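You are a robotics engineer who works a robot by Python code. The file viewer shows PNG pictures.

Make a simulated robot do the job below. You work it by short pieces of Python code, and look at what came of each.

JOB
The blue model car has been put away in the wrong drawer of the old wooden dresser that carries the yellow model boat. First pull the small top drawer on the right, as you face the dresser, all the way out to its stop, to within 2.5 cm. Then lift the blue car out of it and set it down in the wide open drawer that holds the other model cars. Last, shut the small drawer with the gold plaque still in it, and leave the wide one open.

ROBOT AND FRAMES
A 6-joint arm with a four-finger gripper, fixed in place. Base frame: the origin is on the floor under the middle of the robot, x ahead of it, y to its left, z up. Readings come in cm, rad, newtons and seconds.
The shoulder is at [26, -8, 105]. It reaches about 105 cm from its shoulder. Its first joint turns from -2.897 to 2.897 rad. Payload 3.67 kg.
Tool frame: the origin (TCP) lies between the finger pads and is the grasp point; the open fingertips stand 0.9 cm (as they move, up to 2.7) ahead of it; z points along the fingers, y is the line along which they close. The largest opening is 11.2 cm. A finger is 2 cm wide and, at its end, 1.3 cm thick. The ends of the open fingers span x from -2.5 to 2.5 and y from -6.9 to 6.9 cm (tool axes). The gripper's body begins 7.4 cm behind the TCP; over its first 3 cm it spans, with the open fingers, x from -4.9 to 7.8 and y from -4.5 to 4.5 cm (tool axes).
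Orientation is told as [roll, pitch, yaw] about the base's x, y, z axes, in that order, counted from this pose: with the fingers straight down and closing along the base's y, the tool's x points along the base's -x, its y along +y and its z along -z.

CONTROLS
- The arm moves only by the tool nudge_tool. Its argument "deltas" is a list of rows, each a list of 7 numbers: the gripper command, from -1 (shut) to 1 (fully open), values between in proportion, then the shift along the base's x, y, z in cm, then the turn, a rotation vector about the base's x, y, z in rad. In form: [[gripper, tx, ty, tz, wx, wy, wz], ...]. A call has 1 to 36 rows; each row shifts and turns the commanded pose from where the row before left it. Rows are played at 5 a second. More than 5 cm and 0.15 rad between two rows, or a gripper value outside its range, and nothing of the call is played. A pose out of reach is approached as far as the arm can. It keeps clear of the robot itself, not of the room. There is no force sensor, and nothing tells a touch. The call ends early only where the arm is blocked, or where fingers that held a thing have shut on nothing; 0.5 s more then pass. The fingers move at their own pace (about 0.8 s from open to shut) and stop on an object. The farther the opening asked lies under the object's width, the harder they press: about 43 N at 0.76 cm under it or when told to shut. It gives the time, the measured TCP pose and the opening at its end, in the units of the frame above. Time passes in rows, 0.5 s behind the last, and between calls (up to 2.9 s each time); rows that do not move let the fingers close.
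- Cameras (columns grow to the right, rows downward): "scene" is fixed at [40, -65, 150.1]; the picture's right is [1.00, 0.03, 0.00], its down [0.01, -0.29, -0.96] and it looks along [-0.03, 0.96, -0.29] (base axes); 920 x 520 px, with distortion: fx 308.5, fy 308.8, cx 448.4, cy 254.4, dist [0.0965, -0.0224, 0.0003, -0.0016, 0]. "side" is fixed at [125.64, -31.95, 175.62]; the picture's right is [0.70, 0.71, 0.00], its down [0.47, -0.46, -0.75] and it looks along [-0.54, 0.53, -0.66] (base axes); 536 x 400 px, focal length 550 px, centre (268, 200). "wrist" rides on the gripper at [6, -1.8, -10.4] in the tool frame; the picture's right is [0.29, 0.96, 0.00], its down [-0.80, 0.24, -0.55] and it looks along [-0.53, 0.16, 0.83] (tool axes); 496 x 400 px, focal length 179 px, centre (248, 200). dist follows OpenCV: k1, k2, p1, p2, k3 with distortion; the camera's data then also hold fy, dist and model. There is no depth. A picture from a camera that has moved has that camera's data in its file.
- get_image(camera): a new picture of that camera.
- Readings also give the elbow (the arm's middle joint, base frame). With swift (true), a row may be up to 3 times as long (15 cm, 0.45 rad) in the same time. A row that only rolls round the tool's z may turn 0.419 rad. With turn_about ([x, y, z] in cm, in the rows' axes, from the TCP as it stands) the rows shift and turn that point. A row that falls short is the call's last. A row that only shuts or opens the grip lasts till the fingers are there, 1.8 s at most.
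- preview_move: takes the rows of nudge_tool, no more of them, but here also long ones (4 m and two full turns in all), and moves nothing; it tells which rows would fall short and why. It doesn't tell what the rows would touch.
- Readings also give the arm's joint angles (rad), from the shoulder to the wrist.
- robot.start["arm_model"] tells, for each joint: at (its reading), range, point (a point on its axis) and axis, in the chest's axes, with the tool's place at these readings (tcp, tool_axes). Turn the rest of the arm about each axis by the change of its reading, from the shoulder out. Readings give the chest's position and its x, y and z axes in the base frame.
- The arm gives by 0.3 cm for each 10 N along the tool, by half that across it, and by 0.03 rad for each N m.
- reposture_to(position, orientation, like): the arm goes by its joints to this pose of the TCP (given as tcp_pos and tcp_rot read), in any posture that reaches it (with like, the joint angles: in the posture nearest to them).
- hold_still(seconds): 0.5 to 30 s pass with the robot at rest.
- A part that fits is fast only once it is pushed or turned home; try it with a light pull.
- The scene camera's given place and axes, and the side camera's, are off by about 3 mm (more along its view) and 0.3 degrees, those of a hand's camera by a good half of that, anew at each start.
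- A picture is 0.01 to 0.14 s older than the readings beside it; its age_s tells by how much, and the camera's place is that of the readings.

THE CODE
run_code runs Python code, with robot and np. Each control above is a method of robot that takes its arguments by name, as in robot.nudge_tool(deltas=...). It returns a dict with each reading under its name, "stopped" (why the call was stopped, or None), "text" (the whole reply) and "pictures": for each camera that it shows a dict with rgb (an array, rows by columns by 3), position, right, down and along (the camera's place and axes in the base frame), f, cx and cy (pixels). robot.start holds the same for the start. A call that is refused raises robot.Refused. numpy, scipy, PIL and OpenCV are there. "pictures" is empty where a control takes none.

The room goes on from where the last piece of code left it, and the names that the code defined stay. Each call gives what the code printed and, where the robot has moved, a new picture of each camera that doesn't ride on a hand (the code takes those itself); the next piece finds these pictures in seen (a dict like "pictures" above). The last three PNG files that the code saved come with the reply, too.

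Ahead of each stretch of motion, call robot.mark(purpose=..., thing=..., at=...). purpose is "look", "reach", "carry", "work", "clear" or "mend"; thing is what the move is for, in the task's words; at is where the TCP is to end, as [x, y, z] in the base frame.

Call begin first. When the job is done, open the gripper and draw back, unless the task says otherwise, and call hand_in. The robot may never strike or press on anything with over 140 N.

Request:
begin()

```text
The code runs in /workdir/runs/start0.
t: 0.0
tcp_pos: [28.61, 42.57, 98.76]
tcp_rot: [-0.002, 0.002, 0.002]
width: 11.21
joint angles: [-1.658, 0.356, 0.0, 1.902, 0.002, 0.885, 1.658]
elbow: [24.22, 10.51, 143.37]
chest position: [26.09, 0.08, 104.85]
chest axes: [[1.0, 0.0004, -0.001], [-0.0004, 1.0, -0.0009], [0.001, 0.0009, 1.0]]
at 0 s; pictures: scene, side
```

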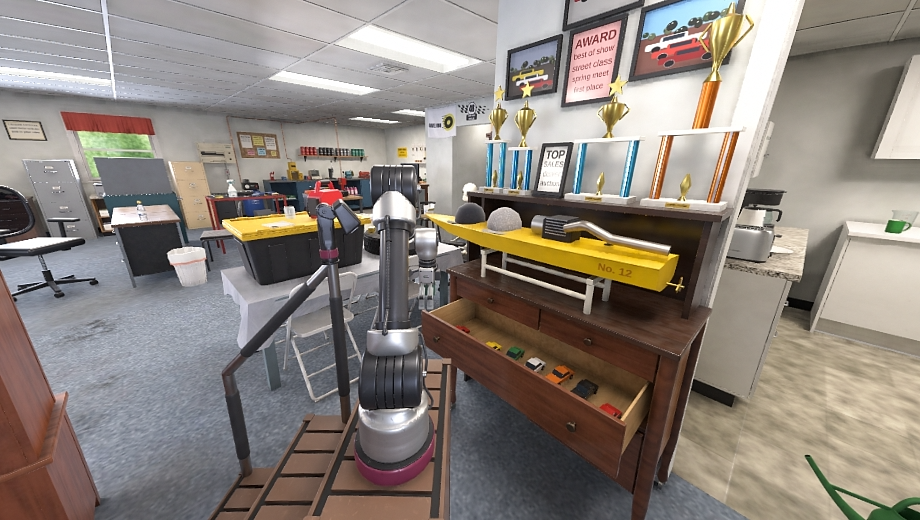

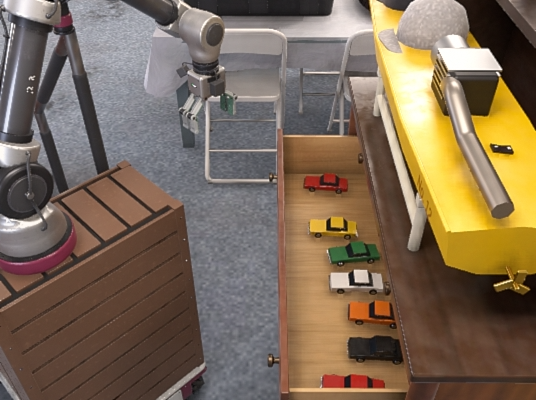

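```python
import cv2, json
from PIL import Image
print(robot.start.keys())
for k,v in robot.start.items():
    if k!='pictures': print(k, v)
for k,p in robot.start['pictures'].items():
    print(k,{a:b for a,b in p.items() if a!='rgb'})
def save(p,name,s=2,box=None):
    im=p['rgb'] if isinstance(p,dict) else p
    if box: im=im[box[1]:box[3],box[0]:box[2]]
    im=cv2.resize(np.ascontiguousarray(im),None,fx=s,fy=s,interpolation=cv2.INTER_CUBIC)
    Image.fromarray(im).save(name)
S0=robot.start['pictures']
r=robot.get_image(camera='wrist')
W0=r['pictures']['wrist']
print({a:b for a,b in W0.items() if a!='rgb'})
save(S0['scene'],'a.png',4,(400,220,740,520))
save(S0['side'],'b.png',3)
save(W0,'c.png',2)
```

```text
dict_keys(['stopped', 'text', 't', 'tcp_pos', 'tcp_rot', 'width', 'joint angles', 'elbow', 'chest position', 'chest axes', 'pictures', 'arm_model'])
stopped None
text t: 0.0
tcp_pos: [28.61, 42.57, 98.76]
tcp_rot: [-0.002, 0.002, 0.002]
width: 11.21
joint angles: [-1.658, 0.356, 0.0, 1.902, 0.002, 0.885, 1.658]
elbow: [24.22, 10.51, 143.37]
chest position: [26.09, 0.08, 104.85]
chest axes: [[1.0, 0.0004, -0.001], [-0.0004, 1.0, -0.0009], [0.001, 0.0009, 1.0]]
t 0.0
tcp_pos [28.61, 42.57, 98.76]
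tcp_rot [-0.002, 0.002, 0.002]
width 11.21
joint angles [-1.658, 0.356, 0.0, 1.902, 0.002, 0.885, 1.658]
elbow [24.22, 10.51, 143.37]
chest position [26.09, 0.08, 104.85]
chest axes [[1.0, 0.0004, -0.001], [-0.0004, 1.0, -0.0009], [0.001, 0.0009, 1.0]]
arm_model {'at': [-1.65806, 0.35552, 0.0, 1.90206, 0.00105, 0.88418, 1.65736], 'range': [[-2.86234, 2.86234], [-1.46608, 2.05949], [0.0, 0.0], [0.03491, 2.56563], [-2.86234, 2.86234], [-2.00713, 2.00713], [-3.00197, 3.00197]], 'point': [[-0.09, -8.08, -14.9], [-0.11, -8.1, 0.1], [-0.5, -3.7, 12.02], [-1.76, 10.31, 38.46], [-2.79, 22.11, 33.94], [2.37, 42.42, 17.75], [2.38, 42.43, 10.75]], 'axis': [[0.001, 0.0009, -1.0], [-0.9962, -0.0872, -0.0011], [0.0, 0.0, 0.0], [-0.9962, -0.0872, -0.0011], [-0.0668, 0.7709, -0.6334], [-0.9962, -0.0866, -0.0003], [0.0003, 0.0008, -1.0]], 'slides': [False, False, False, False, False, False, False], 'tcp': [2.38, 42.44, -5.9], 'tool_axes': [[-1.0, -0.0002, -0.0003], [-0.0002, 1.0, 0.0008], [0.0003, 0.0008, -1.0]]}
scene {'position': array([ 40. , -65. , 150.1]), 'right': array([0.9995, 0.0325, 0.    ]), 'down': array([ 0.0095, -0.293 , -0.9561]), 'along': array([-0.0311,  0.9556, -0.2932]), 'f': 308.5, 'cx': 448.4, 'cy': 254.4, 'fy': 308.8, 'dist': array([ 0.0965, -0.0224,  0.0003, -0.0016,  0.    ]), 'model': 'radial', 'age_s': 0.045}
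wrist {'position': array([ 22.54,  40.93, 109.13]), 'right': array([-2.908e-01,  9.568e-01,  5.000e-04]), 'down': array([0.7976, 0.2422, 0.5523]), 'along': array([ 0.5283,  0.161 , -0.8336]), 'f': 179.3, 'cx': 248.0, 'cy': 200.0, 'age_s': 0.04}
side {'position': array([125.64, -31.95, 175.62]), 'right': array([0.7019, 0.7123, 0.    ]), 'down': array([ 0.4674, -0.4606, -0.7546]), 'along': array([-0.5375,  0.5296, -0.6562]), 'f': 549.5, 'cx': 268.0, 'cy': 200.0, 'age_s': 0.049}
{'position': array([ 22.54,  40.93, 109.13]), 'right': array([-2.908e-01,  9.568e-01,  5.000e-04]), 'down': array([0.7976, 0.2422, 0.5523]), 'along': array([ 0.5283,  0.161 , -0.8336]), 'f': 179.3, 'cx': 248.0, 'cy': 200.0, 'age_s': 0.04}
at 0 s; pictures: a.png, b.png, c.png
```

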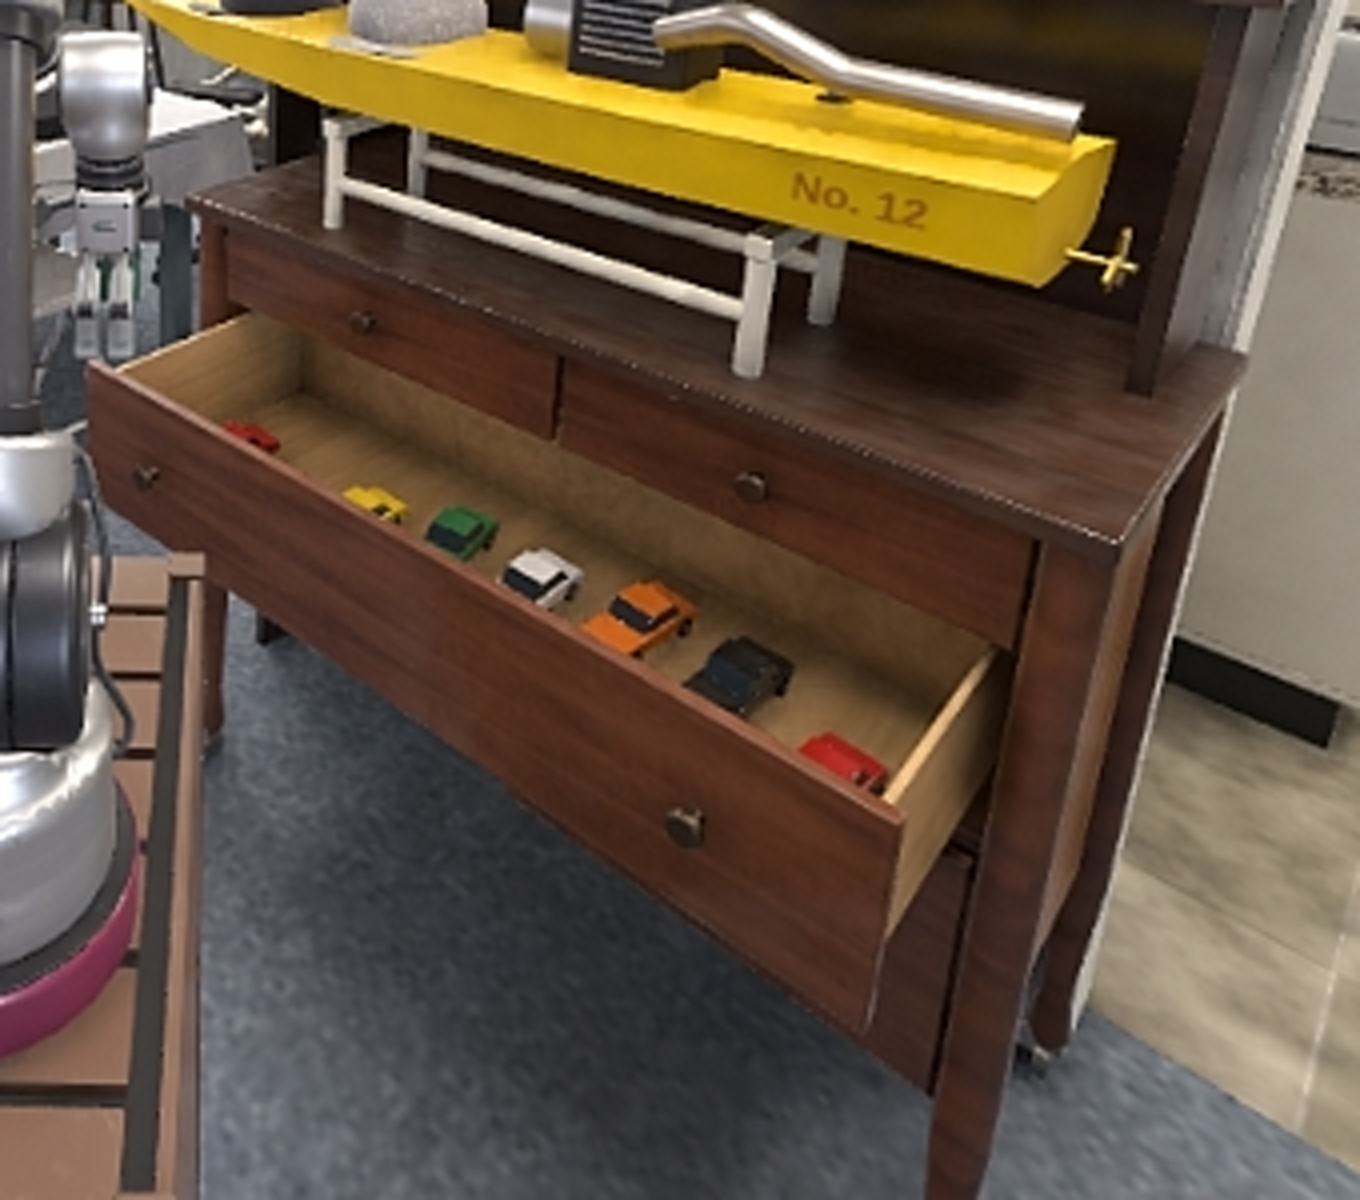

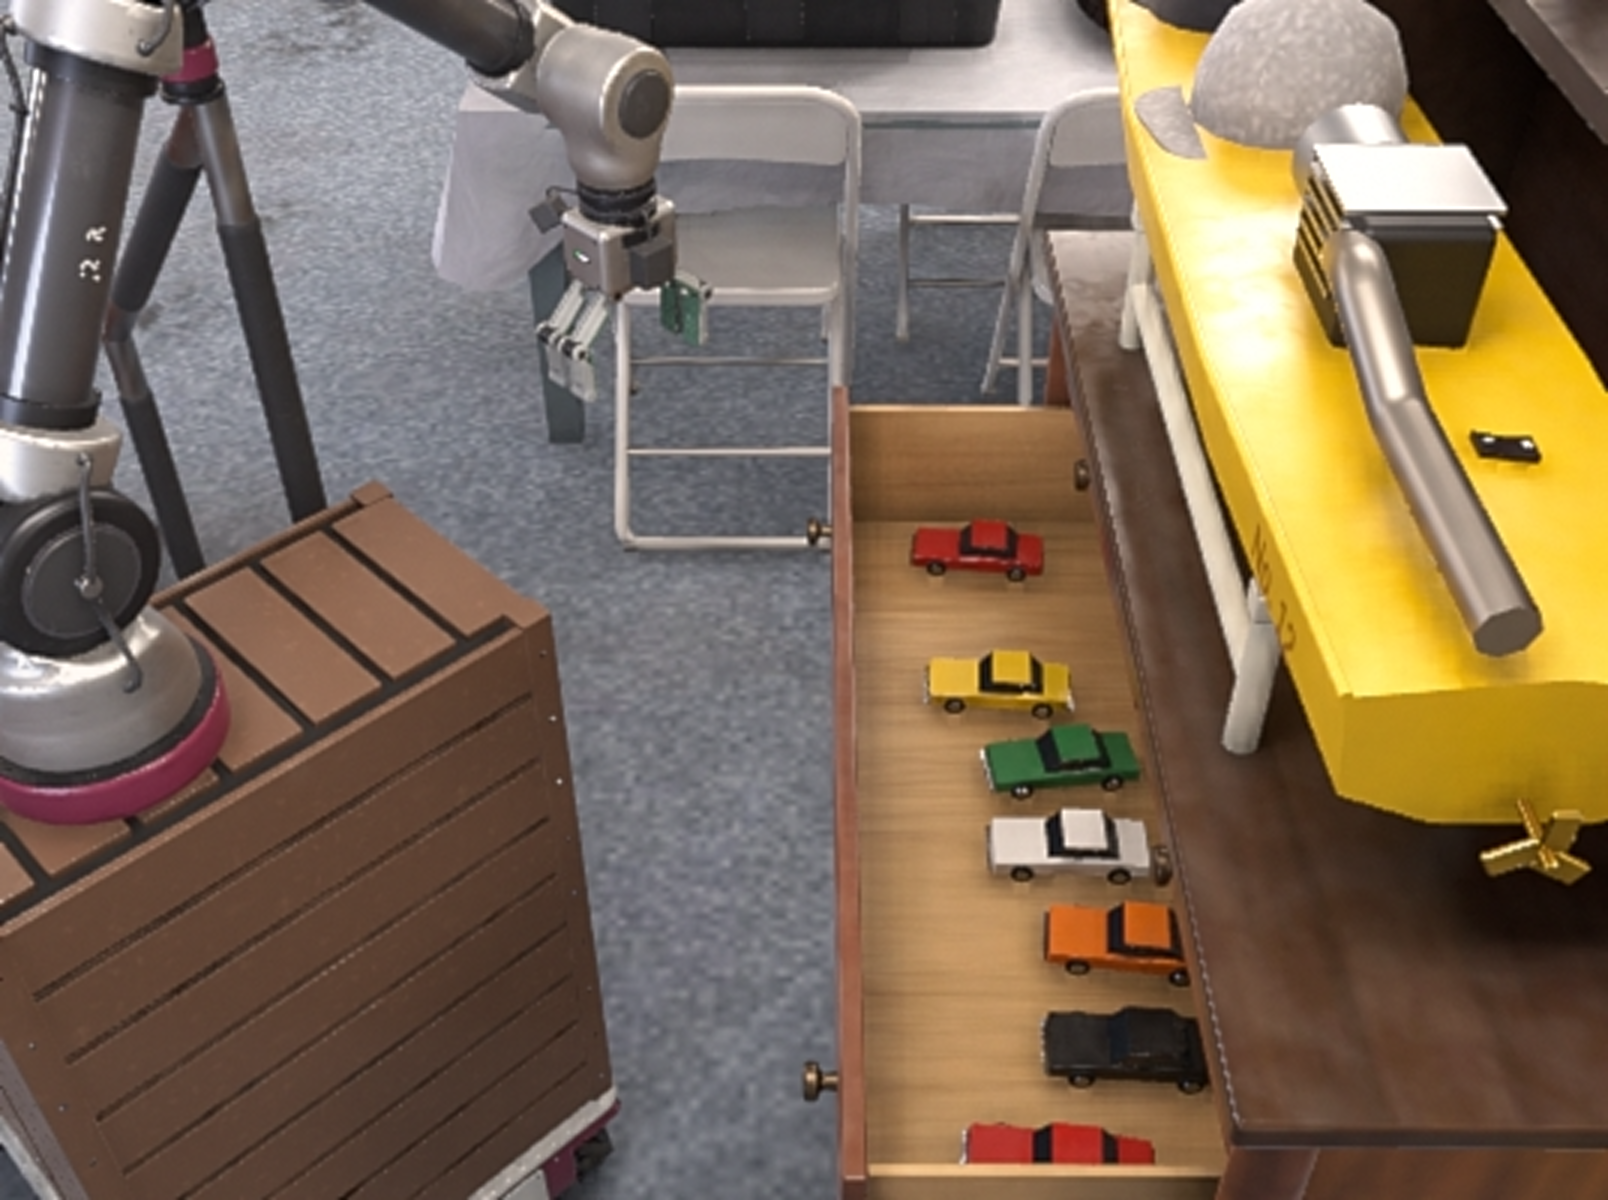

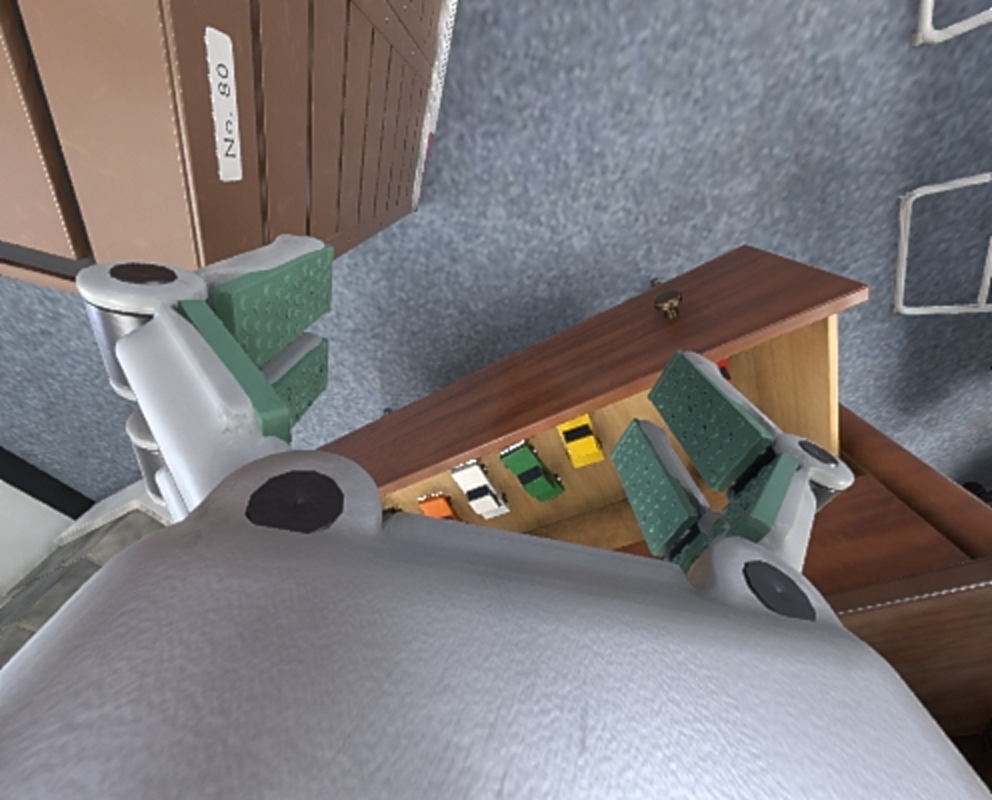

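```python
from scipy.spatial.transform import Rotation as Rot
np.set_printoptions(precision=2,suppress=True)
def KD(p):
    K=np.array([[p['f'],0,p['cx']],[0,p.get('fy',p['f']),p['cy']],[0,0,1.]])
    return K,np.array(p.get('dist',np.zeros(5)),float)
def ray(p,uv):
    K,D=KD(p)
    n=cv2.undistortPointsIter(np.array([[uv]],float),K,D,None,None,(3,100,1e-9))[0,0]
    d=n[0]*p['right']+n[1]*p['down']+p['along']
    return np.array(p['position'],float),d/np.linalg.norm(d)
def proj(p,X):
    X=np.atleast_2d(np.array(X,float))-p['position']
    c=np.stack([X@p['right'],X@p['down'],X@p['along']],1)
    K,D=KD(p)
    return cv2.projectPoints(c,np.zeros(3),np.zeros(3),K,D)[0][:,0]
def tri(*obs):
    A=np.zeros((3,3));b=np.zeros(3);R=[]
    for p,uv in obs:
        o,d=ray(p,uv);M=np.eye(3)-np.outer(d,d);A+=M;b+=M@o;R.append((o,M))
    X=np.linalg.solve(A,b)
    return X,[round(float(np.linalg.norm(M@(X-o))),2) for o,M in R]
def onz(p,uv,z):
    o,d=ray(p,uv);return o+d*(z-o[2])/d[2]
def zoom(p,name,box,s=8,step=10,pts=None,gamma=1):
    im=p['rgb'][box[1]:box[3],box[0]:box[2]]
    if gamma!=1: im=(255*(im/255.)**gamma).astype(np.uint8)
    im=cv2.resize(np.ascontiguousarray(im),None,fx=s,fy=s,interpolation=cv2.INTER_CUBIC)
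    for u in range(-(-box[0]//step)*step,box[2],step):
        x=int((u-box[0]+.5)*s);cv2.line(im,(x,0),(x,8),(0,255,255),1);cv2.putText(im,str(u),(x-12,22),0,.4,(0,255,255),1)
    for v in range(-(-box[1]//step)*step,box[3],step):
        y=int((v-box[1]+.5)*s);cv2.line(im,(0,y),(8,y),(0,255,255),1);cv2.putText(im,str(v),(10,y+4),0,.4,(0,255,255),1)
    if pts is not None:
        for u,v in pts:
            cv2.circle(im,(int((u-box[0]+.5)*s),int((v-box[1]+.5)*s)),3,(0,255,0),-1)
    Image.fromarray(im).save(name)
sc,sd=S0['scene'],S0['side']
A=lambda x,y:(400+(x+.5)/4-.5,220+(y+.5)/4-.5)
B=lambda x,y:((x+.5)/3-.5,(y+.5)/3-.5)
C=lambda x,y:((x+.5)/2-.5,(y+.5)/2-.5)
print('knobR',tri((sc,A(749,487)),(sd,B(1158,864))))
print('knobL',tri((sc,A(360,322)),(sd,B(1080,474))))
print('wknobR',tri((sc,A(683,827)),(sd,B(812,1081))))
print('wknobL',tri((sc,A(143,478)),(sd,B(814,532))),tri((sc,A(143,478)),(sd,B(814,532)),(W0,C(668,298))))
print('wide front top L',tri((sc,A(90,361)),(sd,B(835,388))),tri((sc,A(90,361)),(sd,B(835,388)),(W0,C(868,287))))
print('top corner L',tri((sc,A(188,198)),(sd,B(1046,232))))
print('top corner R',tri((sc,A(1120,543)),(sd,B(1236,1130))))
print('stand foot',tri((sc,A(747,374)),(sd,B(1240,748))))
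print('boat corner',tri((sc,A(1043,199)),(sd,B(1340,695))))
print('orange roof',tri((sc,A(647,596)),(sd,B(1147,917))))
print('green roof',tri((sc,A(460,518)),(sd,B(1078,741))))
zoom(sc,'a.png',(560,315,630,365),14,5,gamma=.7)
zoom(sd,'b.png',(365,265,415,310),16,5,gamma=.7)
```

```text
knobR (array([88.65, 40.01, 84.15]), [0.24, 0.24])
knobL (array([55.71, 72.76, 84.48]), [0.36, 0.36])
wknobR (array([76.38, 17.4 , 67.76]), [0.28, 0.28])
wknobL (array([29.83, 63.79, 68.06]), [0.48, 0.48]) (array([29.56, 64.03, 67.76]), [0.56, 0.47, 0.31])
wide front top L (array([22.56, 74.09, 77.84]), [0.53, 0.53]) (array([22.1 , 74.68, 77.46]), [0.58, 0.62, 0.36])
top corner L (array([33.94, 93.25, 92.99]), [0.16, 0.16])
top corner R (array([106.67,  20.75,  92.71]), [0.26, 0.26])
stand foot (array([89.83, 45.94, 92.67]), [0.28, 0.28])
boat corner (array([101.99,  29.47, 117.05]), [0.08, 0.08])
orange roof (array([83.93, 49.32, 65.22]), [0.06, 0.06])
green roof (array([66.87, 61.72, 65.19]), [0.34, 0.34])
at 0 s; pictures: a.png, b.png
```

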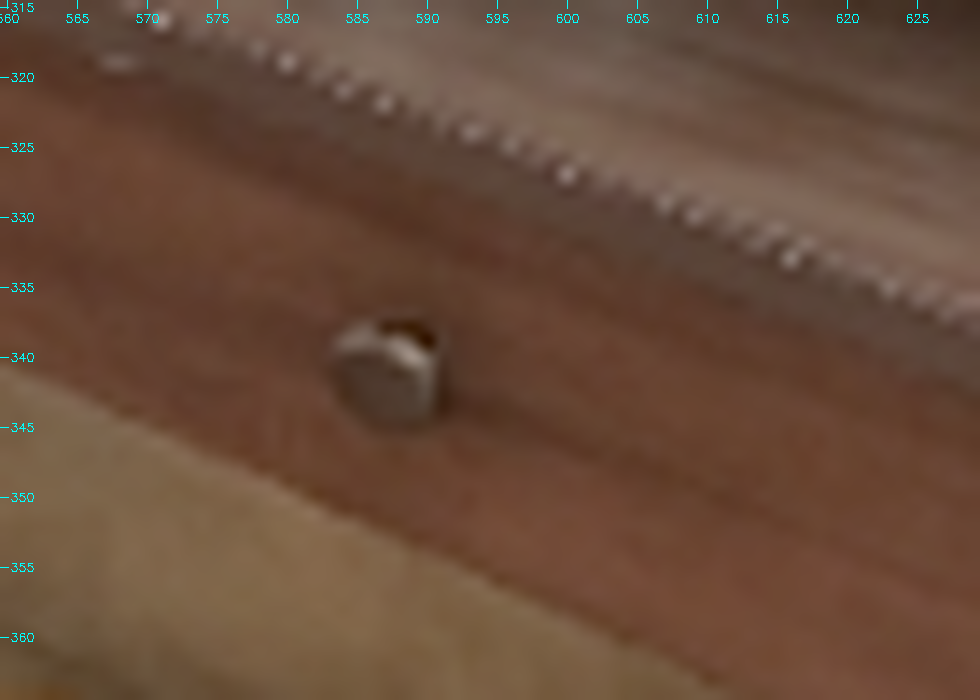

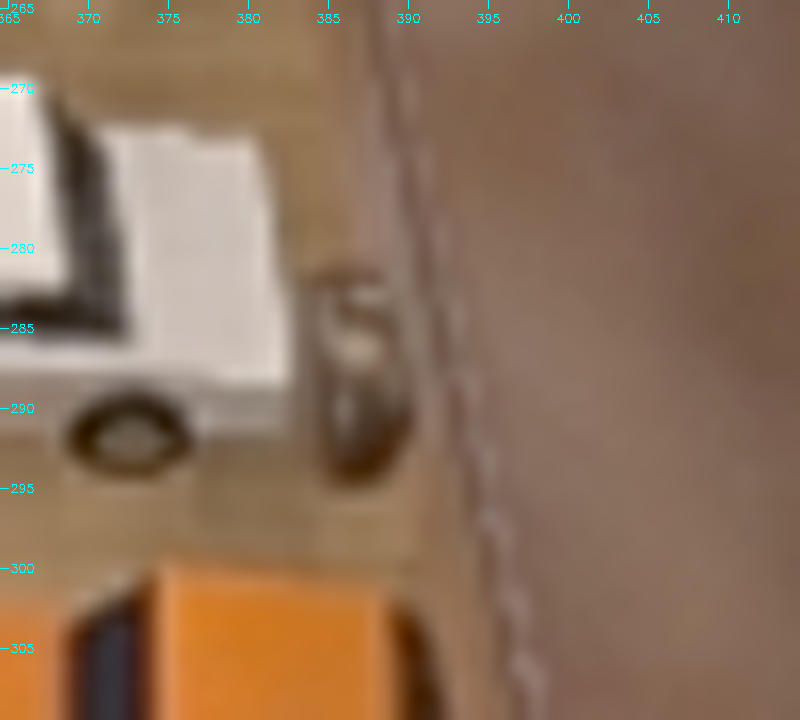

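```python
ang=np.radians(45.1)
N=np.array([np.cos(ang),np.sin(ang),0]);U=np.array([np.sin(ang),-np.cos(ang),0]);Z=np.array([0,0,1.])
M=np.stack([U,N,Z])
D=lambda X:M@np.array(X,float)
Wd=lambda u,n,z:M.T@np.array([u,n,z],float)
def on(p,uv,ax,val):
    o,d=ray(p,uv);o=D(o);d=D(d);return o+d*(val-o[ax])/d[ax]
def T(name,*o):
    X,e=tri(*o);print(name,D(X),e);return D(X)
T('knobR',(sc,(587,341.5)),(sd,(386.5,288)))
T('knobL',(sc,A(360,322)),(sd,B(1080,474)))
T('wknobR',(sc,A(683,827)),(sd,B(812,1081)))
T('wknobL',(sc,A(143,478)),(sd,B(814,532)),(W0,C(668,298)))
T('wide front top L',(sc,A(90,361)),(sd,B(835,388)),(W0,C(868,287)))
T('top corner L',(sc,A(188,198)),(sd,B(1046,232)))
T('top corner R',(sc,A(1120,543)),(sd,B(1236,1130)))
T('stand foot',(sc,A(747,374)),(sd,B(1240,748)))
T('boat corner',(sc,A(1043,199)),(sd,B(1340,695)))
T('orange roof',(sc,A(647,596)),(sd,B(1147,917)))
T('green roof',(sc,A(460,518)),(sd,B(1078,741)),(W0,C(533,475)))
T('yellow roof',(sc,A(375,494)),(sd,B(1010,665)))
T('red roof',(sc,A(240,427)),(sd,B(990,532)))
T('wide side R top at front',(sc,A(890,800)),(sd,B(868,1171)))
print('shoulder',D([26,-8,105]),'tcp',D(robot.start['tcp_pos']),'side',D(sd['position']),'scene',D(sc['position']))
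for nm,uv in dict(tl=A(562,358),bl=A(557,440),tr=A(1035,543),br=A(1012,650)).items(): print(nm,on(sc,uv,1,93.2))
zoom(sd,'a.png',(255,340,300,380),16,5,gamma=.7)
zoom(W0,'b.png',(310,125,360,170),16,5,gamma=.7)
zoom(sd,'c.png',(165,50,250,140),10,10,gamma=.7)
```

```text
knobR [34.52 91.12 84.  ] [0.24, 0.24]
knobL [-11.89  90.87  84.48] [0.36, 0.36]
wknobR [41.83 66.24 67.76] [0.28, 0.28]
wknobL [-24.26  66.22  67.76] [0.56, 0.47, 0.31]
wide front top L [-37.06  68.5   77.46] [0.58, 0.62, 0.36]
top corner L [-41.78  90.01  92.99] [0.16, 0.16]
top corner R [60.91 89.99 92.71] [0.26, 0.26]
stand foot [31.2  95.95 92.67] [0.28, 0.28]
boat corner [ 51.44  92.87 117.05] [0.08, 0.08]
orange roof [24.64 94.18 65.22] [0.06, 0.06]
green roof [ 3.3  90.57 64.  ] [1.36, 0.52, 1.81]
yellow roof [-4.22 85.12 67.17] [0.21, 0.21]
red roof [-26.25  85.    66.3 ] [0.51, 0.51]
wide side R top at front [54.37 69.94 77.16] [0.45, 0.45]
shoulder [ 24.06  12.69 105.  ] tcp [-9.78 50.35 98.76] side [111.55  66.05 175.62] scene [ 74.22 -17.81 150.1 ]
tl [13.36 93.2  88.77]
bl [13.6  93.2  79.08]
tr [55.32 93.2  88.48]
br [55.22 93.2  78.27]
at 0 s; pictures: a.png, b.png, c.png
```

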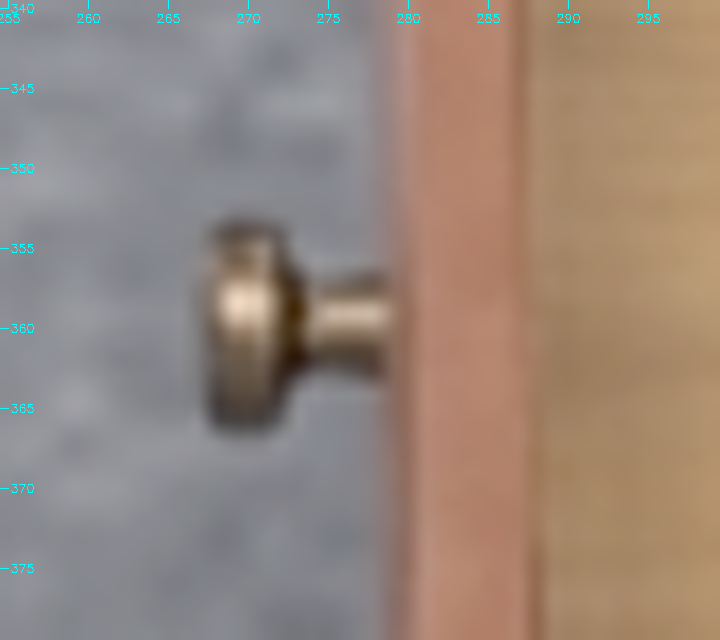

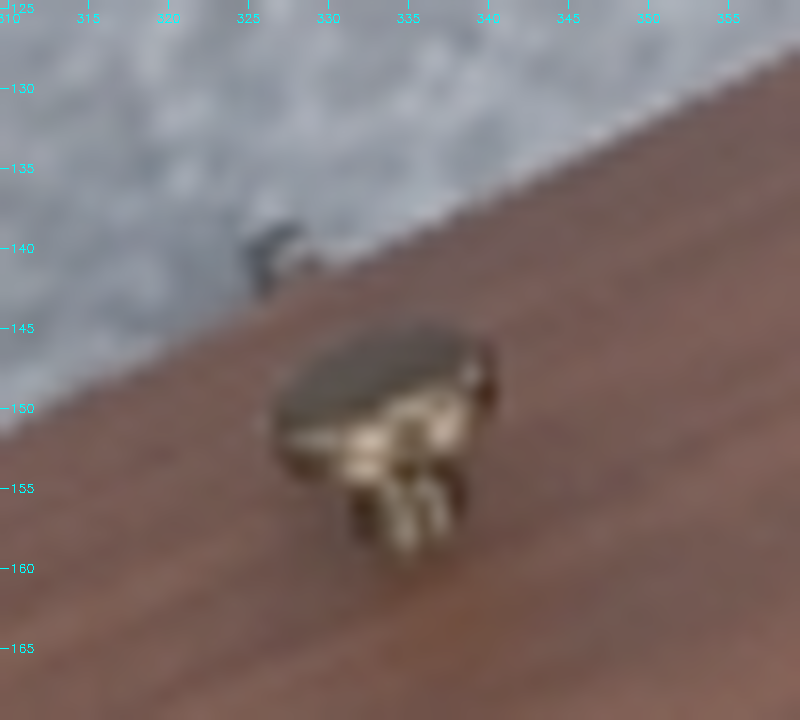

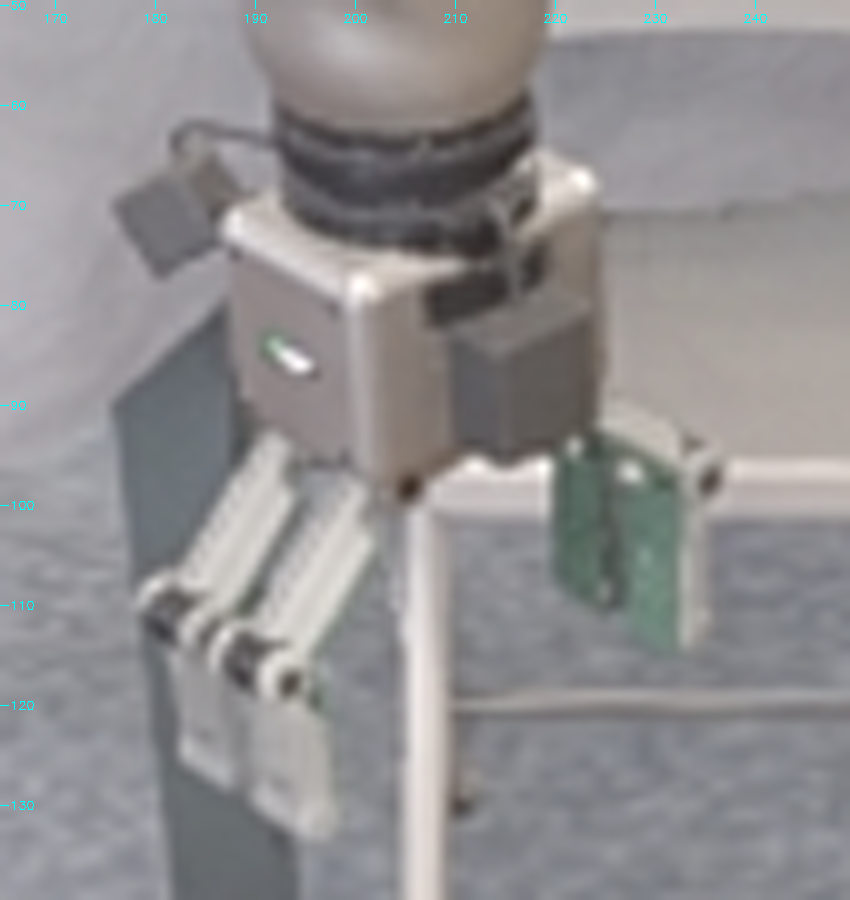

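```python
am=robot.start['arm_model']
q0=np.array(am['at']);PT=np.array(am['point']);AX=np.array(am['axis']);RG=np.array(am['range'])
CP=np.array(robot.start['chest position']);CA=np.array(robot.start['chest axes']).T
def fk(q,pts=False):
    R=np.eye(3);t=np.zeros(3);P=[]
    for i in range(7):
        P.append(CP+CA@(R@PT[i]+t))
        if i==2: continue
        Ri=Rot.from_rotvec(AX[i]/np.linalg.norm(AX[i])*(q[i]-q0[i])).as_matrix()
        t=R@(PT[i]-Ri@PT[i])+t;R=R@Ri
    p=CP+CA@(R@np.array(am['tcp'])+t);Rt=CA@R@np.array(am['tool_axes']).T
    return (p,Rt,np.array(P)) if pts else (p,Rt)
from scipy.optimize import least_squares
idx=[0,1,3,4,5,6]
def ik(p,R,qi):
    def f(x):
        q=np.zeros(7);q[idx]=x;pp,RR=fk(q)
        return np.r_[pp-p,30*Rot.from_matrix(RR@R.T).as_rotvec()]
    s=least_squares(f,np.array(qi)[idx]);q=np.zeros(7);q[idx]=s.x;return q,np.linalg.norm(s.fun)
R0=np.diag([-1.,1,-1])
rpy2R=lambda e:Rot.from_euler('xyz',e).as_matrix()@R0
R2rpy=lambda R:Rot.from_matrix(R@R0.T).as_euler('xyz')
def Rk(tilt,yaw=0):
    t=np.radians(tilt);z=N*np.cos(t)-Z*np.sin(t);x=N*np.sin(t)+Z*np.cos(t)
    return Rot.from_rotvec(Z*np.radians(yaw)).as_matrix()@np.stack([x,np.cross(z,x),z],1)
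print(fk(q0)[0],R2rpy(fk(q0)[1]))
for tilt in (10,20,30):
  for n in (80,89.5,80,70,65,60,55):
    q,e=ik(Wd(34.5,n,84+1.6*np.sin(np.radians(tilt))),Rk(tilt),[-.6,.9,0,1.9,0,-.8,0]);print(tilt,n,q,round(e,3))
for yaw in (0,90,180,-90):
    print(yaw,ik(Wd(34.5,80,84),Rk(90,yaw),[-.6,.9,0,1.9,0,.8,0]),ik(Wd(-15,82,65),Rk(90,yaw),[-.6,.9,0,1.9,0,.8,0]))
```

```text
[28.45 42.52 98.91] [-0.  0.  0.]
10 80 [-0.71  0.97  0.    2.09 -0.08 -1.32  3.15] 0.0
10 89.5 [-0.72  1.04  0.    1.8  -0.07 -1.09  3.16] 0.0
10 80 [-0.71  0.97  0.    2.09 -0.08 -1.32  3.15] 0.0
10 70 [-0.68  0.95  0.    2.36 -0.1  -1.57  3.12] 0.0
10 65 [-0.67  0.97  0.    2.49 -0.12 -1.71  3.1 ] 0.0
10 60 [-0.64  1.01  0.    2.61 -0.15 -1.87  3.07] 0.0
10 55 [-0.6   1.08  0.    2.72 -0.2  -2.04  3.02] 0.0
20 80 [-0.71  0.88  0.    2.1  -0.08 -1.06  3.16] 0.0
20 89.5 [-0.72  0.96  0.    1.8  -0.08 -0.85  3.17] 0.0
20 80 [-0.71  0.88  0.    2.1  -0.08 -1.06  3.16] 0.0
20 70 [-0.69  0.83  0.    2.38 -0.1  -1.3   3.13] 0.0
20 65 [-0.67  0.84  0.    2.51 -0.11 -1.43  3.12] 0.0
20 60 [-0.65  0.86  0.    2.64 -0.13 -1.57  3.09] 0.0
20 55 [-0.61  0.91  0.    2.75 -0.17 -1.74  3.05] 0.0
30 80 [-0.71  0.8   0.    2.08 -0.09 -0.78  3.17] 0.0
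30 89.5 [-0.72  0.9   0.    1.77 -0.1  -0.58  3.19] 0.0
30 80 [-0.71  0.8   0.    2.08 -0.09 -0.78  3.17] 0.0
30 70 [-0.69  0.73  0.    2.37 -0.1  -1.    3.15] 0.0
30 65 [-0.68  0.71  0.    2.5  -0.11 -1.12  3.13] 0.0
30 60 [-0.66  0.71  0.    2.63 -0.12 -1.25  3.11] 0.0
30 55 [-0.63  0.74  0.    2.75 -0.14 -1.39  3.09] 0.0
0 (array([-0.73,  0.91,  0.  ,  1.34,  0.  ,  0.9 ,  3.09]), np.float64(2.5444602646725542e-14)) (array([-1.39,  1.68,  0.  ,  0.2 , -0.  ,  1.25,  3.74]), np.float64(0.4301427386365523))
90 (array([-0.73,  0.91,  0.  ,  1.34,  0.  ,  0.9 ,  1.52]), np.float64(1.6987101735866284e-14)) (array([-1.39,  1.68,  0.  ,  0.2 , -0.  ,  1.25,  2.17]), np.float64(0.4351087140011892))
180 (array([-0.73,  0.91,  0.  ,  1.34,  0.  ,  0.9 , -0.05]), np.float64(1.8205792395661192e-13)) (array([-1.39,  1.68,  0.  ,  0.2 , -0.  ,  1.25,  0.6 ]), np.float64(0.439392998183496))
-90 (array([-0.73,  0.91,  0.  ,  1.34,  0.  ,  0.9 , -1.62]), np.float64(1.98614336144688e-14)) (array([-1.39,  1.68,  0.  ,  0.2 , -0.  ,  1.25, -0.97]), np.float64(0.4344275023623249))
at 0 s; pictures: none, as the robot has not moved
```

```python
print('top back R',on(sc,A(1245,355),2,92.7))
print('wide back L floor corner',on(sc,A(300,392),0,-35))
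print('wide floor left edge (side)',on(sd,B(900,520),0,-35),on(sd,B(900,407),2,77))
T('cart corner',(sc,A(203,553)),(sd,B(550,606)))
for nm,a,b in [('red',(912,545),(1044,550)),('yellow',(925,675),(1072,680)),('green',(982,765),(1138,748)),('white',(987,840),(1150,840)),('orange',(1045,925),(1190,930))]:
    print(nm,on(sd,B(*a),2,63.8),on(sd,B(*b),2,63.8))
def Rg(tilt,phi):
    return Rot.from_rotvec(N*np.radians(phi)).as_matrix()@Rk(tilt)@np.diag([-1.,-1,1])
for tilt,phi in ((27,0),(27,15),(27,30)):
  R=Rg(tilt,phi);print(tilt,phi,'z',D(R[:,2]))
  body=np.array([[x,y,z] for x in(-4.9,7.8) for y in(-4.5,4.5) for z in(-7.4,-10.4)])
  for n in (92,80,70,66,63,60):
    p=Wd(34.5,n,84)-2.6*R[:,2]
    q,e=ik(p,R,[-.6,.9,0,1.9,0,-.8,0]);print(n,q,round(e,3),(p+body@R.T)[:,2].min().round(1))
```

```text
top back R [ 60.63 136.08  92.7 ]
wide back L floor corner [-35.   106.22  60.51]
wide floor left edge (side) [-35.    75.96  60.35] [-33.08  75.25  77.  ]
cart corner [ 9.1  44.41 86.  ] [0.1, 0.1]
red [-26.28  76.79  63.8 ] [-25.51  90.9   63.8 ]
yellow [-6.01 77.18 63.8 ] [-5.39 91.55 63.8 ]
green [ 6.06 81.88 63.8 ] [ 3.79 96.67 63.8 ]
white [15.15 81.63 63.8 ] [15.06 96.07 63.8 ]
orange [24.48 85.8  63.8 ] [24.94 97.93 63.8 ]
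27 0 z [ 0.    0.89 -0.45]
92 [-0.72  0.91  0.    1.78 -0.09 -0.65  0.05] 0.0 81.6
80 [-0.71  0.79  0.    2.16 -0.09 -0.91  0.02] 0.0 81.6
70 [-0.68  0.74  0.    2.44 -0.1  -1.13 -0.  ] 0.0 81.6
66 [-0.67  0.73  0.    2.55 -0.11 -1.23 -0.02] 0.0 81.6
63 [-0.66  0.74  0.    2.62 -0.12 -1.31 -0.03] 0.0 81.6
60 [-0.64  0.75  0.    2.7  -0.13 -1.4  -0.04] 0.0 81.6
27 15 z [-0.12  0.89 -0.44]
92 [-0.66  0.92  0.    1.8  -0.35 -0.72  0.45] 0.0 80.5
80 [-0.63  0.8   0.    2.17 -0.32 -0.96  0.35] 0.0 80.5
70 [-0.59  0.75  0.    2.45 -0.32 -1.17  0.27] 0.0 80.5
66 [-0.56  0.74  0.    2.55 -0.34 -1.25  0.24] 0.0 80.5
63 [-0.54  0.74  0.    2.63 -0.35 -1.32  0.21] 0.0 80.5
60 [-0.51  0.75  0.    2.7  -0.37 -1.4   0.17] 0.0 80.5
27 30 z [-0.23  0.89 -0.39]
92 [-0.6   0.95  0.    1.81 -0.55 -0.83  0.79] 0.0 79.7
80 [-0.56  0.83  0.    2.17 -0.51 -1.05  0.65] 0.0 79.7
70 [-0.5   0.78  0.    2.44 -0.53 -1.23  0.53] 0.0 79.7
66 [-0.46  0.77  0.    2.54 -0.55 -1.31  0.48] 0.0 79.7
63 [-0.43  0.77  0.    2.61 -0.57 -1.36  0.44] 0.0 79.7
60 [-0.38  0.77  0.    2.68 -0.6  -1.42  0.39] 0.0 79.7
at 0 s; pictures: none, as the robot has not moved
```

```python
def ok(q,m=0.02): return all(RG[i,0]+m<=q[i]<=RG[i,1]-m for i in idx)
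body=np.array([[x,y,z] for x in(-4.9,4.9) for y in(-4.5,4.5) for z in(-7.4,-10.4)]+[[8.5,y,z] for y in(-4.5,.5) for z in(-9,-13)])
for tilt in (20,27,35,42):
  for phi in (-90,-60,-45,-30,-15,0,30,45,60,90):
    R=Rg(tilt,phi);out=''
    for qi in ([-.6,.9,0,1.9,0,-.8,0],):
      q=np.array(qi);last=None;qs=None
      for n in np.arange(92,50,-1.):
        p=Wd(34.5,n,84)-2.6*R[:,2]
        q,e=ik(p,R,q)
        if qs is None: qs=q
        if e>.05 or not ok(q,0.005): break
        last=(n,q)
      if last: print(tilt,phi,'travel',92-last[0],qs,last[1],'low',(p+body@R.T)[:,2].min().round(1))
```

```text
20 -90 travel 31.0 [-0.87  1.14  0.    1.64  0.46 -1.25 -1.73] [-0.97  1.19  0.    2.45  0.59 -1.99 -1.3 ] low 79.5
20 -60 travel 31.0 [-0.85  1.05  0.    1.7   0.43 -1.03 -1.24] [-0.94  1.05  0.    2.55  0.46 -1.81 -0.87] low 79.5
20 -45 travel 29.0 [-0.83  1.01  0.    1.72  0.36 -0.94 -0.96] [-0.88  0.96  0.    2.55  0.34 -1.67 -0.69] low 80.0
20 -30 travel 28.0 [-0.8   0.98  0.    1.75  0.24 -0.87 -0.65] [-0.82  0.9   0.    2.56  0.2  -1.58 -0.49] low 80.3
20 -15 travel 26.0 [-0.76  0.96  0.    1.78  0.09 -0.83 -0.32] [-0.74  0.85  0.    2.54  0.05 -1.47 -0.27] low 80.0
20 0 travel 26.0 [-0.72  0.96  0.    1.8  -0.08 -0.84  0.03] [-0.66  0.83  0.    2.55 -0.12 -1.46 -0.03] low 80.0
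20 30 travel 26.0 [-0.63  0.99  0.    1.82 -0.39 -0.95  0.68] [-0.5   0.85  0.    2.55 -0.44 -1.5   0.44] low 78.3
20 45 travel 27.0 [-0.59  1.02  0.    1.81 -0.5  -1.04  0.97] [-0.42  0.89  0.    2.55 -0.6  -1.57  0.64] low 78.0
20 60 travel 28.0 [-0.57  1.06  0.    1.79 -0.57 -1.15  1.24] [-0.35  0.94  0.    2.55 -0.74 -1.66  0.84] low 78.1
20 90 travel 31.0 [-0.54  1.16  0.    1.73 -0.61 -1.36  1.72] [-0.23  1.07  0.    2.55 -0.96 -1.86  1.18] low 79.5
27 -90 travel 37.0 [-0.91  1.16  0.    1.56  0.64 -1.23 -1.82] [-1.1   1.27  0.    2.5   0.89 -2.   -1.1 ] low 79.5
27 -60 travel 32.0 [-0.88  1.03  0.    1.63  0.64 -0.94 -1.38] [-1.02  1.    0.    2.54  0.63 -1.66 -0.86] low 80.2
27 -45 travel 30.0 [-0.86  0.98  0.    1.66  0.56 -0.8  -1.11] [-0.95  0.89  0.    2.55  0.48 -1.5  -0.7 ] low 80.9
27 -30 travel 28.0 [-0.82  0.94  0.    1.7   0.41 -0.69 -0.79] [-0.86  0.8   0.    2.54  0.31 -1.36 -0.51] low 81.8
27 -15 travel 27.0 [-0.78  0.92  0.    1.74  0.18 -0.64 -0.39] [-0.77  0.75  0.    2.55  0.11 -1.28 -0.27] low 81.6
27 0 travel 26.0 [-0.72  0.91  0.    1.78 -0.09 -0.65  0.05] [-0.67  0.73  0.    2.55 -0.11 -1.23 -0.02] low 81.7
27 30 travel 26.0 [-0.6   0.95  0.    1.81 -0.55 -0.83  0.79] [-0.46  0.77  0.    2.54 -0.55 -1.31  0.48] low 79.8
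27 45 travel 28.0 [-0.55  0.99  0.    1.79 -0.69 -0.95  1.08] [-0.34  0.82  0.    2.56 -0.75 -1.41  0.67] low 79.2
27 60 travel 29.0 [-0.51  1.05  0.    1.76 -0.77 -1.09  1.33] [-0.25  0.89  0.    2.54 -0.91 -1.51  0.86] low 78.9
27 90 travel 34.0 [-0.49  1.18  0.    1.67 -0.79 -1.36  1.78] [-0.07  1.06  0.    2.55 -1.23 -1.74  1.13] low 79.5
35 -90 travel 41.0 [-0.95  1.18  0.    1.46  0.84 -1.22 -1.94] [-1.22  1.3   0.    2.5   1.14 -1.88 -0.98] low 79.5
35 -60 travel 35.0 [-0.91  1.02  0.    1.54  0.9  -0.86 -1.59] [-1.11  0.95  0.    2.55  0.82 -1.52 -0.85] low 81.0
35 -45 travel 32.0 [-0.87  0.96  0.    1.57  0.86 -0.67 -1.38] [-1.01  0.81  0.    2.55  0.64 -1.32 -0.74] low 82.0
35 -30 travel 30.0 [-0.83  0.91  0.    1.6   0.73 -0.5  -1.08] [-0.91  0.71  0.    2.55  0.43 -1.16 -0.56] low 83.2
35 -15 travel 28.0 [-0.78  0.89  0.    1.65  0.39 -0.4  -0.58] [-0.8   0.65  0.    2.54  0.18 -1.03 -0.31] low 83.6
35 0 travel 27.0 [-0.73  0.88  0.    1.73 -0.12 -0.43  0.08] [-0.67  0.63  0.    2.54 -0.11 -0.99 -0.  ] low 83.7
35 30 travel 28.0 [-0.57  0.93  0.    1.78 -0.79 -0.7   0.97] [-0.4   0.68  0.    2.56 -0.69 -1.13  0.54] low 81.5
35 45 travel 29.0 [-0.5   0.98  0.    1.74 -0.94 -0.87  1.25] [-0.27  0.75  0.    2.55 -0.93 -1.24  0.75] low 80.6
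35 60 travel 32.0 [-0.46  1.05  0.    1.7  -1.01 -1.05  1.47] [-0.13  0.83  0.    2.56 -1.14 -1.38  0.89] low 79.9
35 90 travel 39.0 [-0.43  1.21  0.    1.58 -1.   -1.38  1.86] [ 0.14  1.05  0.    2.55 -1.54 -1.58  1.11] low 79.5
42 -90 travel 41.0 [-0.97  1.2   0.    1.36  1.   -1.23 -2.05] [-1.26  1.24  0.    2.44  1.25 -1.75 -1.07] low 79.5
42 -60 travel 37.0 [-0.91  1.02  0.    1.45  1.14 -0.83 -1.81] [-1.16  0.9   0.    2.54  0.97 -1.39 -0.91] low 81.6
42 -45 travel 34.0 [-0.86  0.95  0.    1.47  1.18 -0.61 -1.69] [-1.05  0.74  0.    2.54  0.78 -1.18 -0.82] low 83.0
42 -30 travel 32.0 [-0.8   0.9   0.    1.48  1.19 -0.38 -1.56] [-0.94  0.63  0.    2.55  0.56 -0.98 -0.64] low 84.4
42 -15 travel 30.0 [-0.74  0.87  0.    1.49  1.06 -0.16 -1.28] [-0.81  0.57  0.    2.54  0.26 -0.84 -0.36] low 85.3
42 0 travel 29.0 [-0.73  0.86  0.    1.68 -0.19 -0.24  0.14] [-0.67  0.55  0.    2.55 -0.12 -0.8   0.01] low 85.4
42 30 travel 29.0 [-0.53  0.92  0.    1.73 -1.07 -0.63  1.19] [-0.36  0.62  0.    2.55 -0.84 -0.97  0.63] low 83.0
42 45 travel 31.0 [-0.46  0.98  0.    1.68 -1.19 -0.83  1.44] [-0.2   0.7   0.    2.54 -1.11 -1.12  0.83] low 81.8
42 60 travel 35.0 [-0.42  1.07  0.    1.62 -1.23 -1.03  1.62] [-0.03  0.79  0.    2.56 -1.35 -1.27  0.95] low 80.8
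42 90 travel 41.0 [-0.39  1.25  0.    1.48 -1.16 -1.4   1.95] [ 0.23  1.04  0.    2.5  -1.73 -1.5   1.17] low 79.5
at 0 s; pictures: none, as the robot has not moved
```

```python
for tilt,phi in ((30,65),(30,75),(32,70),(33,65)):
    R=Rg(tilt,phi);q=np.array([-.5,1,0,1.7,-.9,-1.1,1.5]);qs=None
    for n in np.arange(92,50,-.5):
        p=Wd(34.5,n,84)-2.6*R[:,2];q,e=ik(p,R,q)
        if qs is None: qs=q
        if e>.05 or not ok(q,0.005): break
        last=(n,q)
    print(tilt,phi,'travel',92-last[0],qs,last[1],'low',(p+body@R.T)[:,2].min().round(1))
RK=Rg(32,70)
KN=Wd(34.5,91.05,84.0)
pre=KN-RK[:,2]*(2.6+5.0)
qpre,e=ik(pre,RK,[-.5,1,0,1.7,-.9,-1.1,1.5]);print(qpre,D(pre))
def rows_from(poses,p0,Rs,g):
    rows=[];g=np.broadcast_to(g,len(poses))
    for (p,R),gi in zip(poses,g):
        rows.append([float(gi),*map(float,p-p0),*map(float,Rot.from_matrix(R@Rs.T).as_rotvec())]);p0,Rs=p,R
    return rows
poses=[]
for s in np.linspace(0,1,21)[1:]:
    q=q0+(qpre-q0)*s;p,R,P=fk(q,True);poses.append((p,R));print(D(p),D(R[:,2]),D(P[5]))
st=robot.start
rows=rows_from(poses,fk(q0)[0],fk(q0)[1],0.2)
print(np.linalg.norm(np.array(rows)[:,4:],axis=1))
print(robot.preview_move(deltas=rows)['text'])
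p,R=np.array(st['tcp_pos']),rpy2R(st['tcp_rot'])
tips=np.array([[x,y,.9] for x in(-2.5,2.5) for y in(-6.9,-5.6,5.6,6.9)])
zoom(sd,'c.png',(165,50,250,140),10,10,gamma=.7,pts=proj(sd,p+np.r_[body,tips,[[6,-1.8,-10.4]]]@R.T))
zoom(sc,'b.png',(395,245,460,320),12,10,gamma=.7,pts=proj(sc,p+np.r_[body,tips]@R.T))
```

```text
30 65 travel 31.0 [-0.48  1.07  0.    1.72 -0.87 -1.12  1.46] [-0.17  0.89  0.    2.55 -1.06 -1.5   0.92] low 79.3
30 75 travel 33.0 [-0.47  1.12  0.    1.69 -0.89 -1.22  1.6 ] [-0.09  0.95  0.    2.56 -1.18 -1.58  1.  ] low 79.2
32 70 travel 32.5 [-0.46  1.1   0.    1.69 -0.94 -1.17  1.56] [-0.1   0.91  0.    2.55 -1.18 -1.51  0.97] low 79.4
33 65 travel 32.0 [-0.46  1.07  0.    1.7  -0.96 -1.11  1.51] [-0.12  0.88  0.    2.55 -1.15 -1.45  0.93] low 79.6
[-0.39  1.03  0.    1.84 -0.99 -1.23  1.5 ] [38.28 84.6  85.38]
[-8.76 54.69 97.64] [-0.03  0.08 -1.  ] [ -8.03  52.87 121.21]
[-7.35 59.04 96.49] [-0.06  0.15 -0.99] [ -5.98  55.42 119.82]
[-5.67 63.18 95.45] [-0.08  0.23 -0.97] [ -3.74  57.82 118.4 ]
[-3.75 67.09 94.49] [-0.1   0.3  -0.95] [ -1.29  60.07 116.94]
[-1.61 70.74 93.61] [-0.12  0.36 -0.92] [  1.34  62.14 115.44]
[ 0.7  74.08 92.79] [-0.15  0.43 -0.89] [  4.14  64.01 113.91]
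[ 3.15 77.11 92.02] [-0.17  0.48 -0.86] [  7.09  65.68 112.35]
[ 5.72 79.81 91.29] [-0.19  0.54 -0.82] [ 10.17  67.13 110.75]
[ 8.38 82.16 90.59] [-0.21  0.58 -0.78] [ 13.38  68.34 109.12]
[11.11 84.16 89.92] [-0.24  0.63 -0.74] [ 16.68  69.31 107.46]
[13.88 85.8  89.27] [-0.26  0.67 -0.7 ] [ 20.05  70.03 105.78]
[16.67 87.07 88.65] [-0.29  0.7  -0.65] [ 23.49  70.48 104.06]
[19.46 87.98 88.06] [-0.32  0.73 -0.6 ] [ 26.95  70.67 102.32]
[22.25 88.53 87.5 ] [-0.35  0.76 -0.55] [ 30.42  70.59 100.56]
[25.01 88.72 86.99] [-0.37  0.78 -0.5 ] [33.87 70.23 98.78]
[27.75 88.56 86.52] [-0.4   0.8  -0.44] [37.28 69.61 96.98]
[30.45 88.06 86.12] [-0.43  0.82 -0.38] [40.63 68.73 95.17]
[33.1  87.23 85.79] [-0.46  0.83 -0.32] [43.89 67.58 93.34]
[35.72 86.07 85.54] [-0.48  0.84 -0.25] [47.04 66.18 91.51]
[38.28 84.6  85.38] [-0.5   0.85 -0.18] [50.06 64.55 89.66]
[0.09 0.08 0.08 0.08 0.07 0.07 0.07 0.07 0.07 0.07 0.06 0.06 0.06 0.06
 0.07 0.07 0.07 0.07 0.07 0.07]
every row is in reach
at 0 s; pictures: scene, side, c.png, b.png
```

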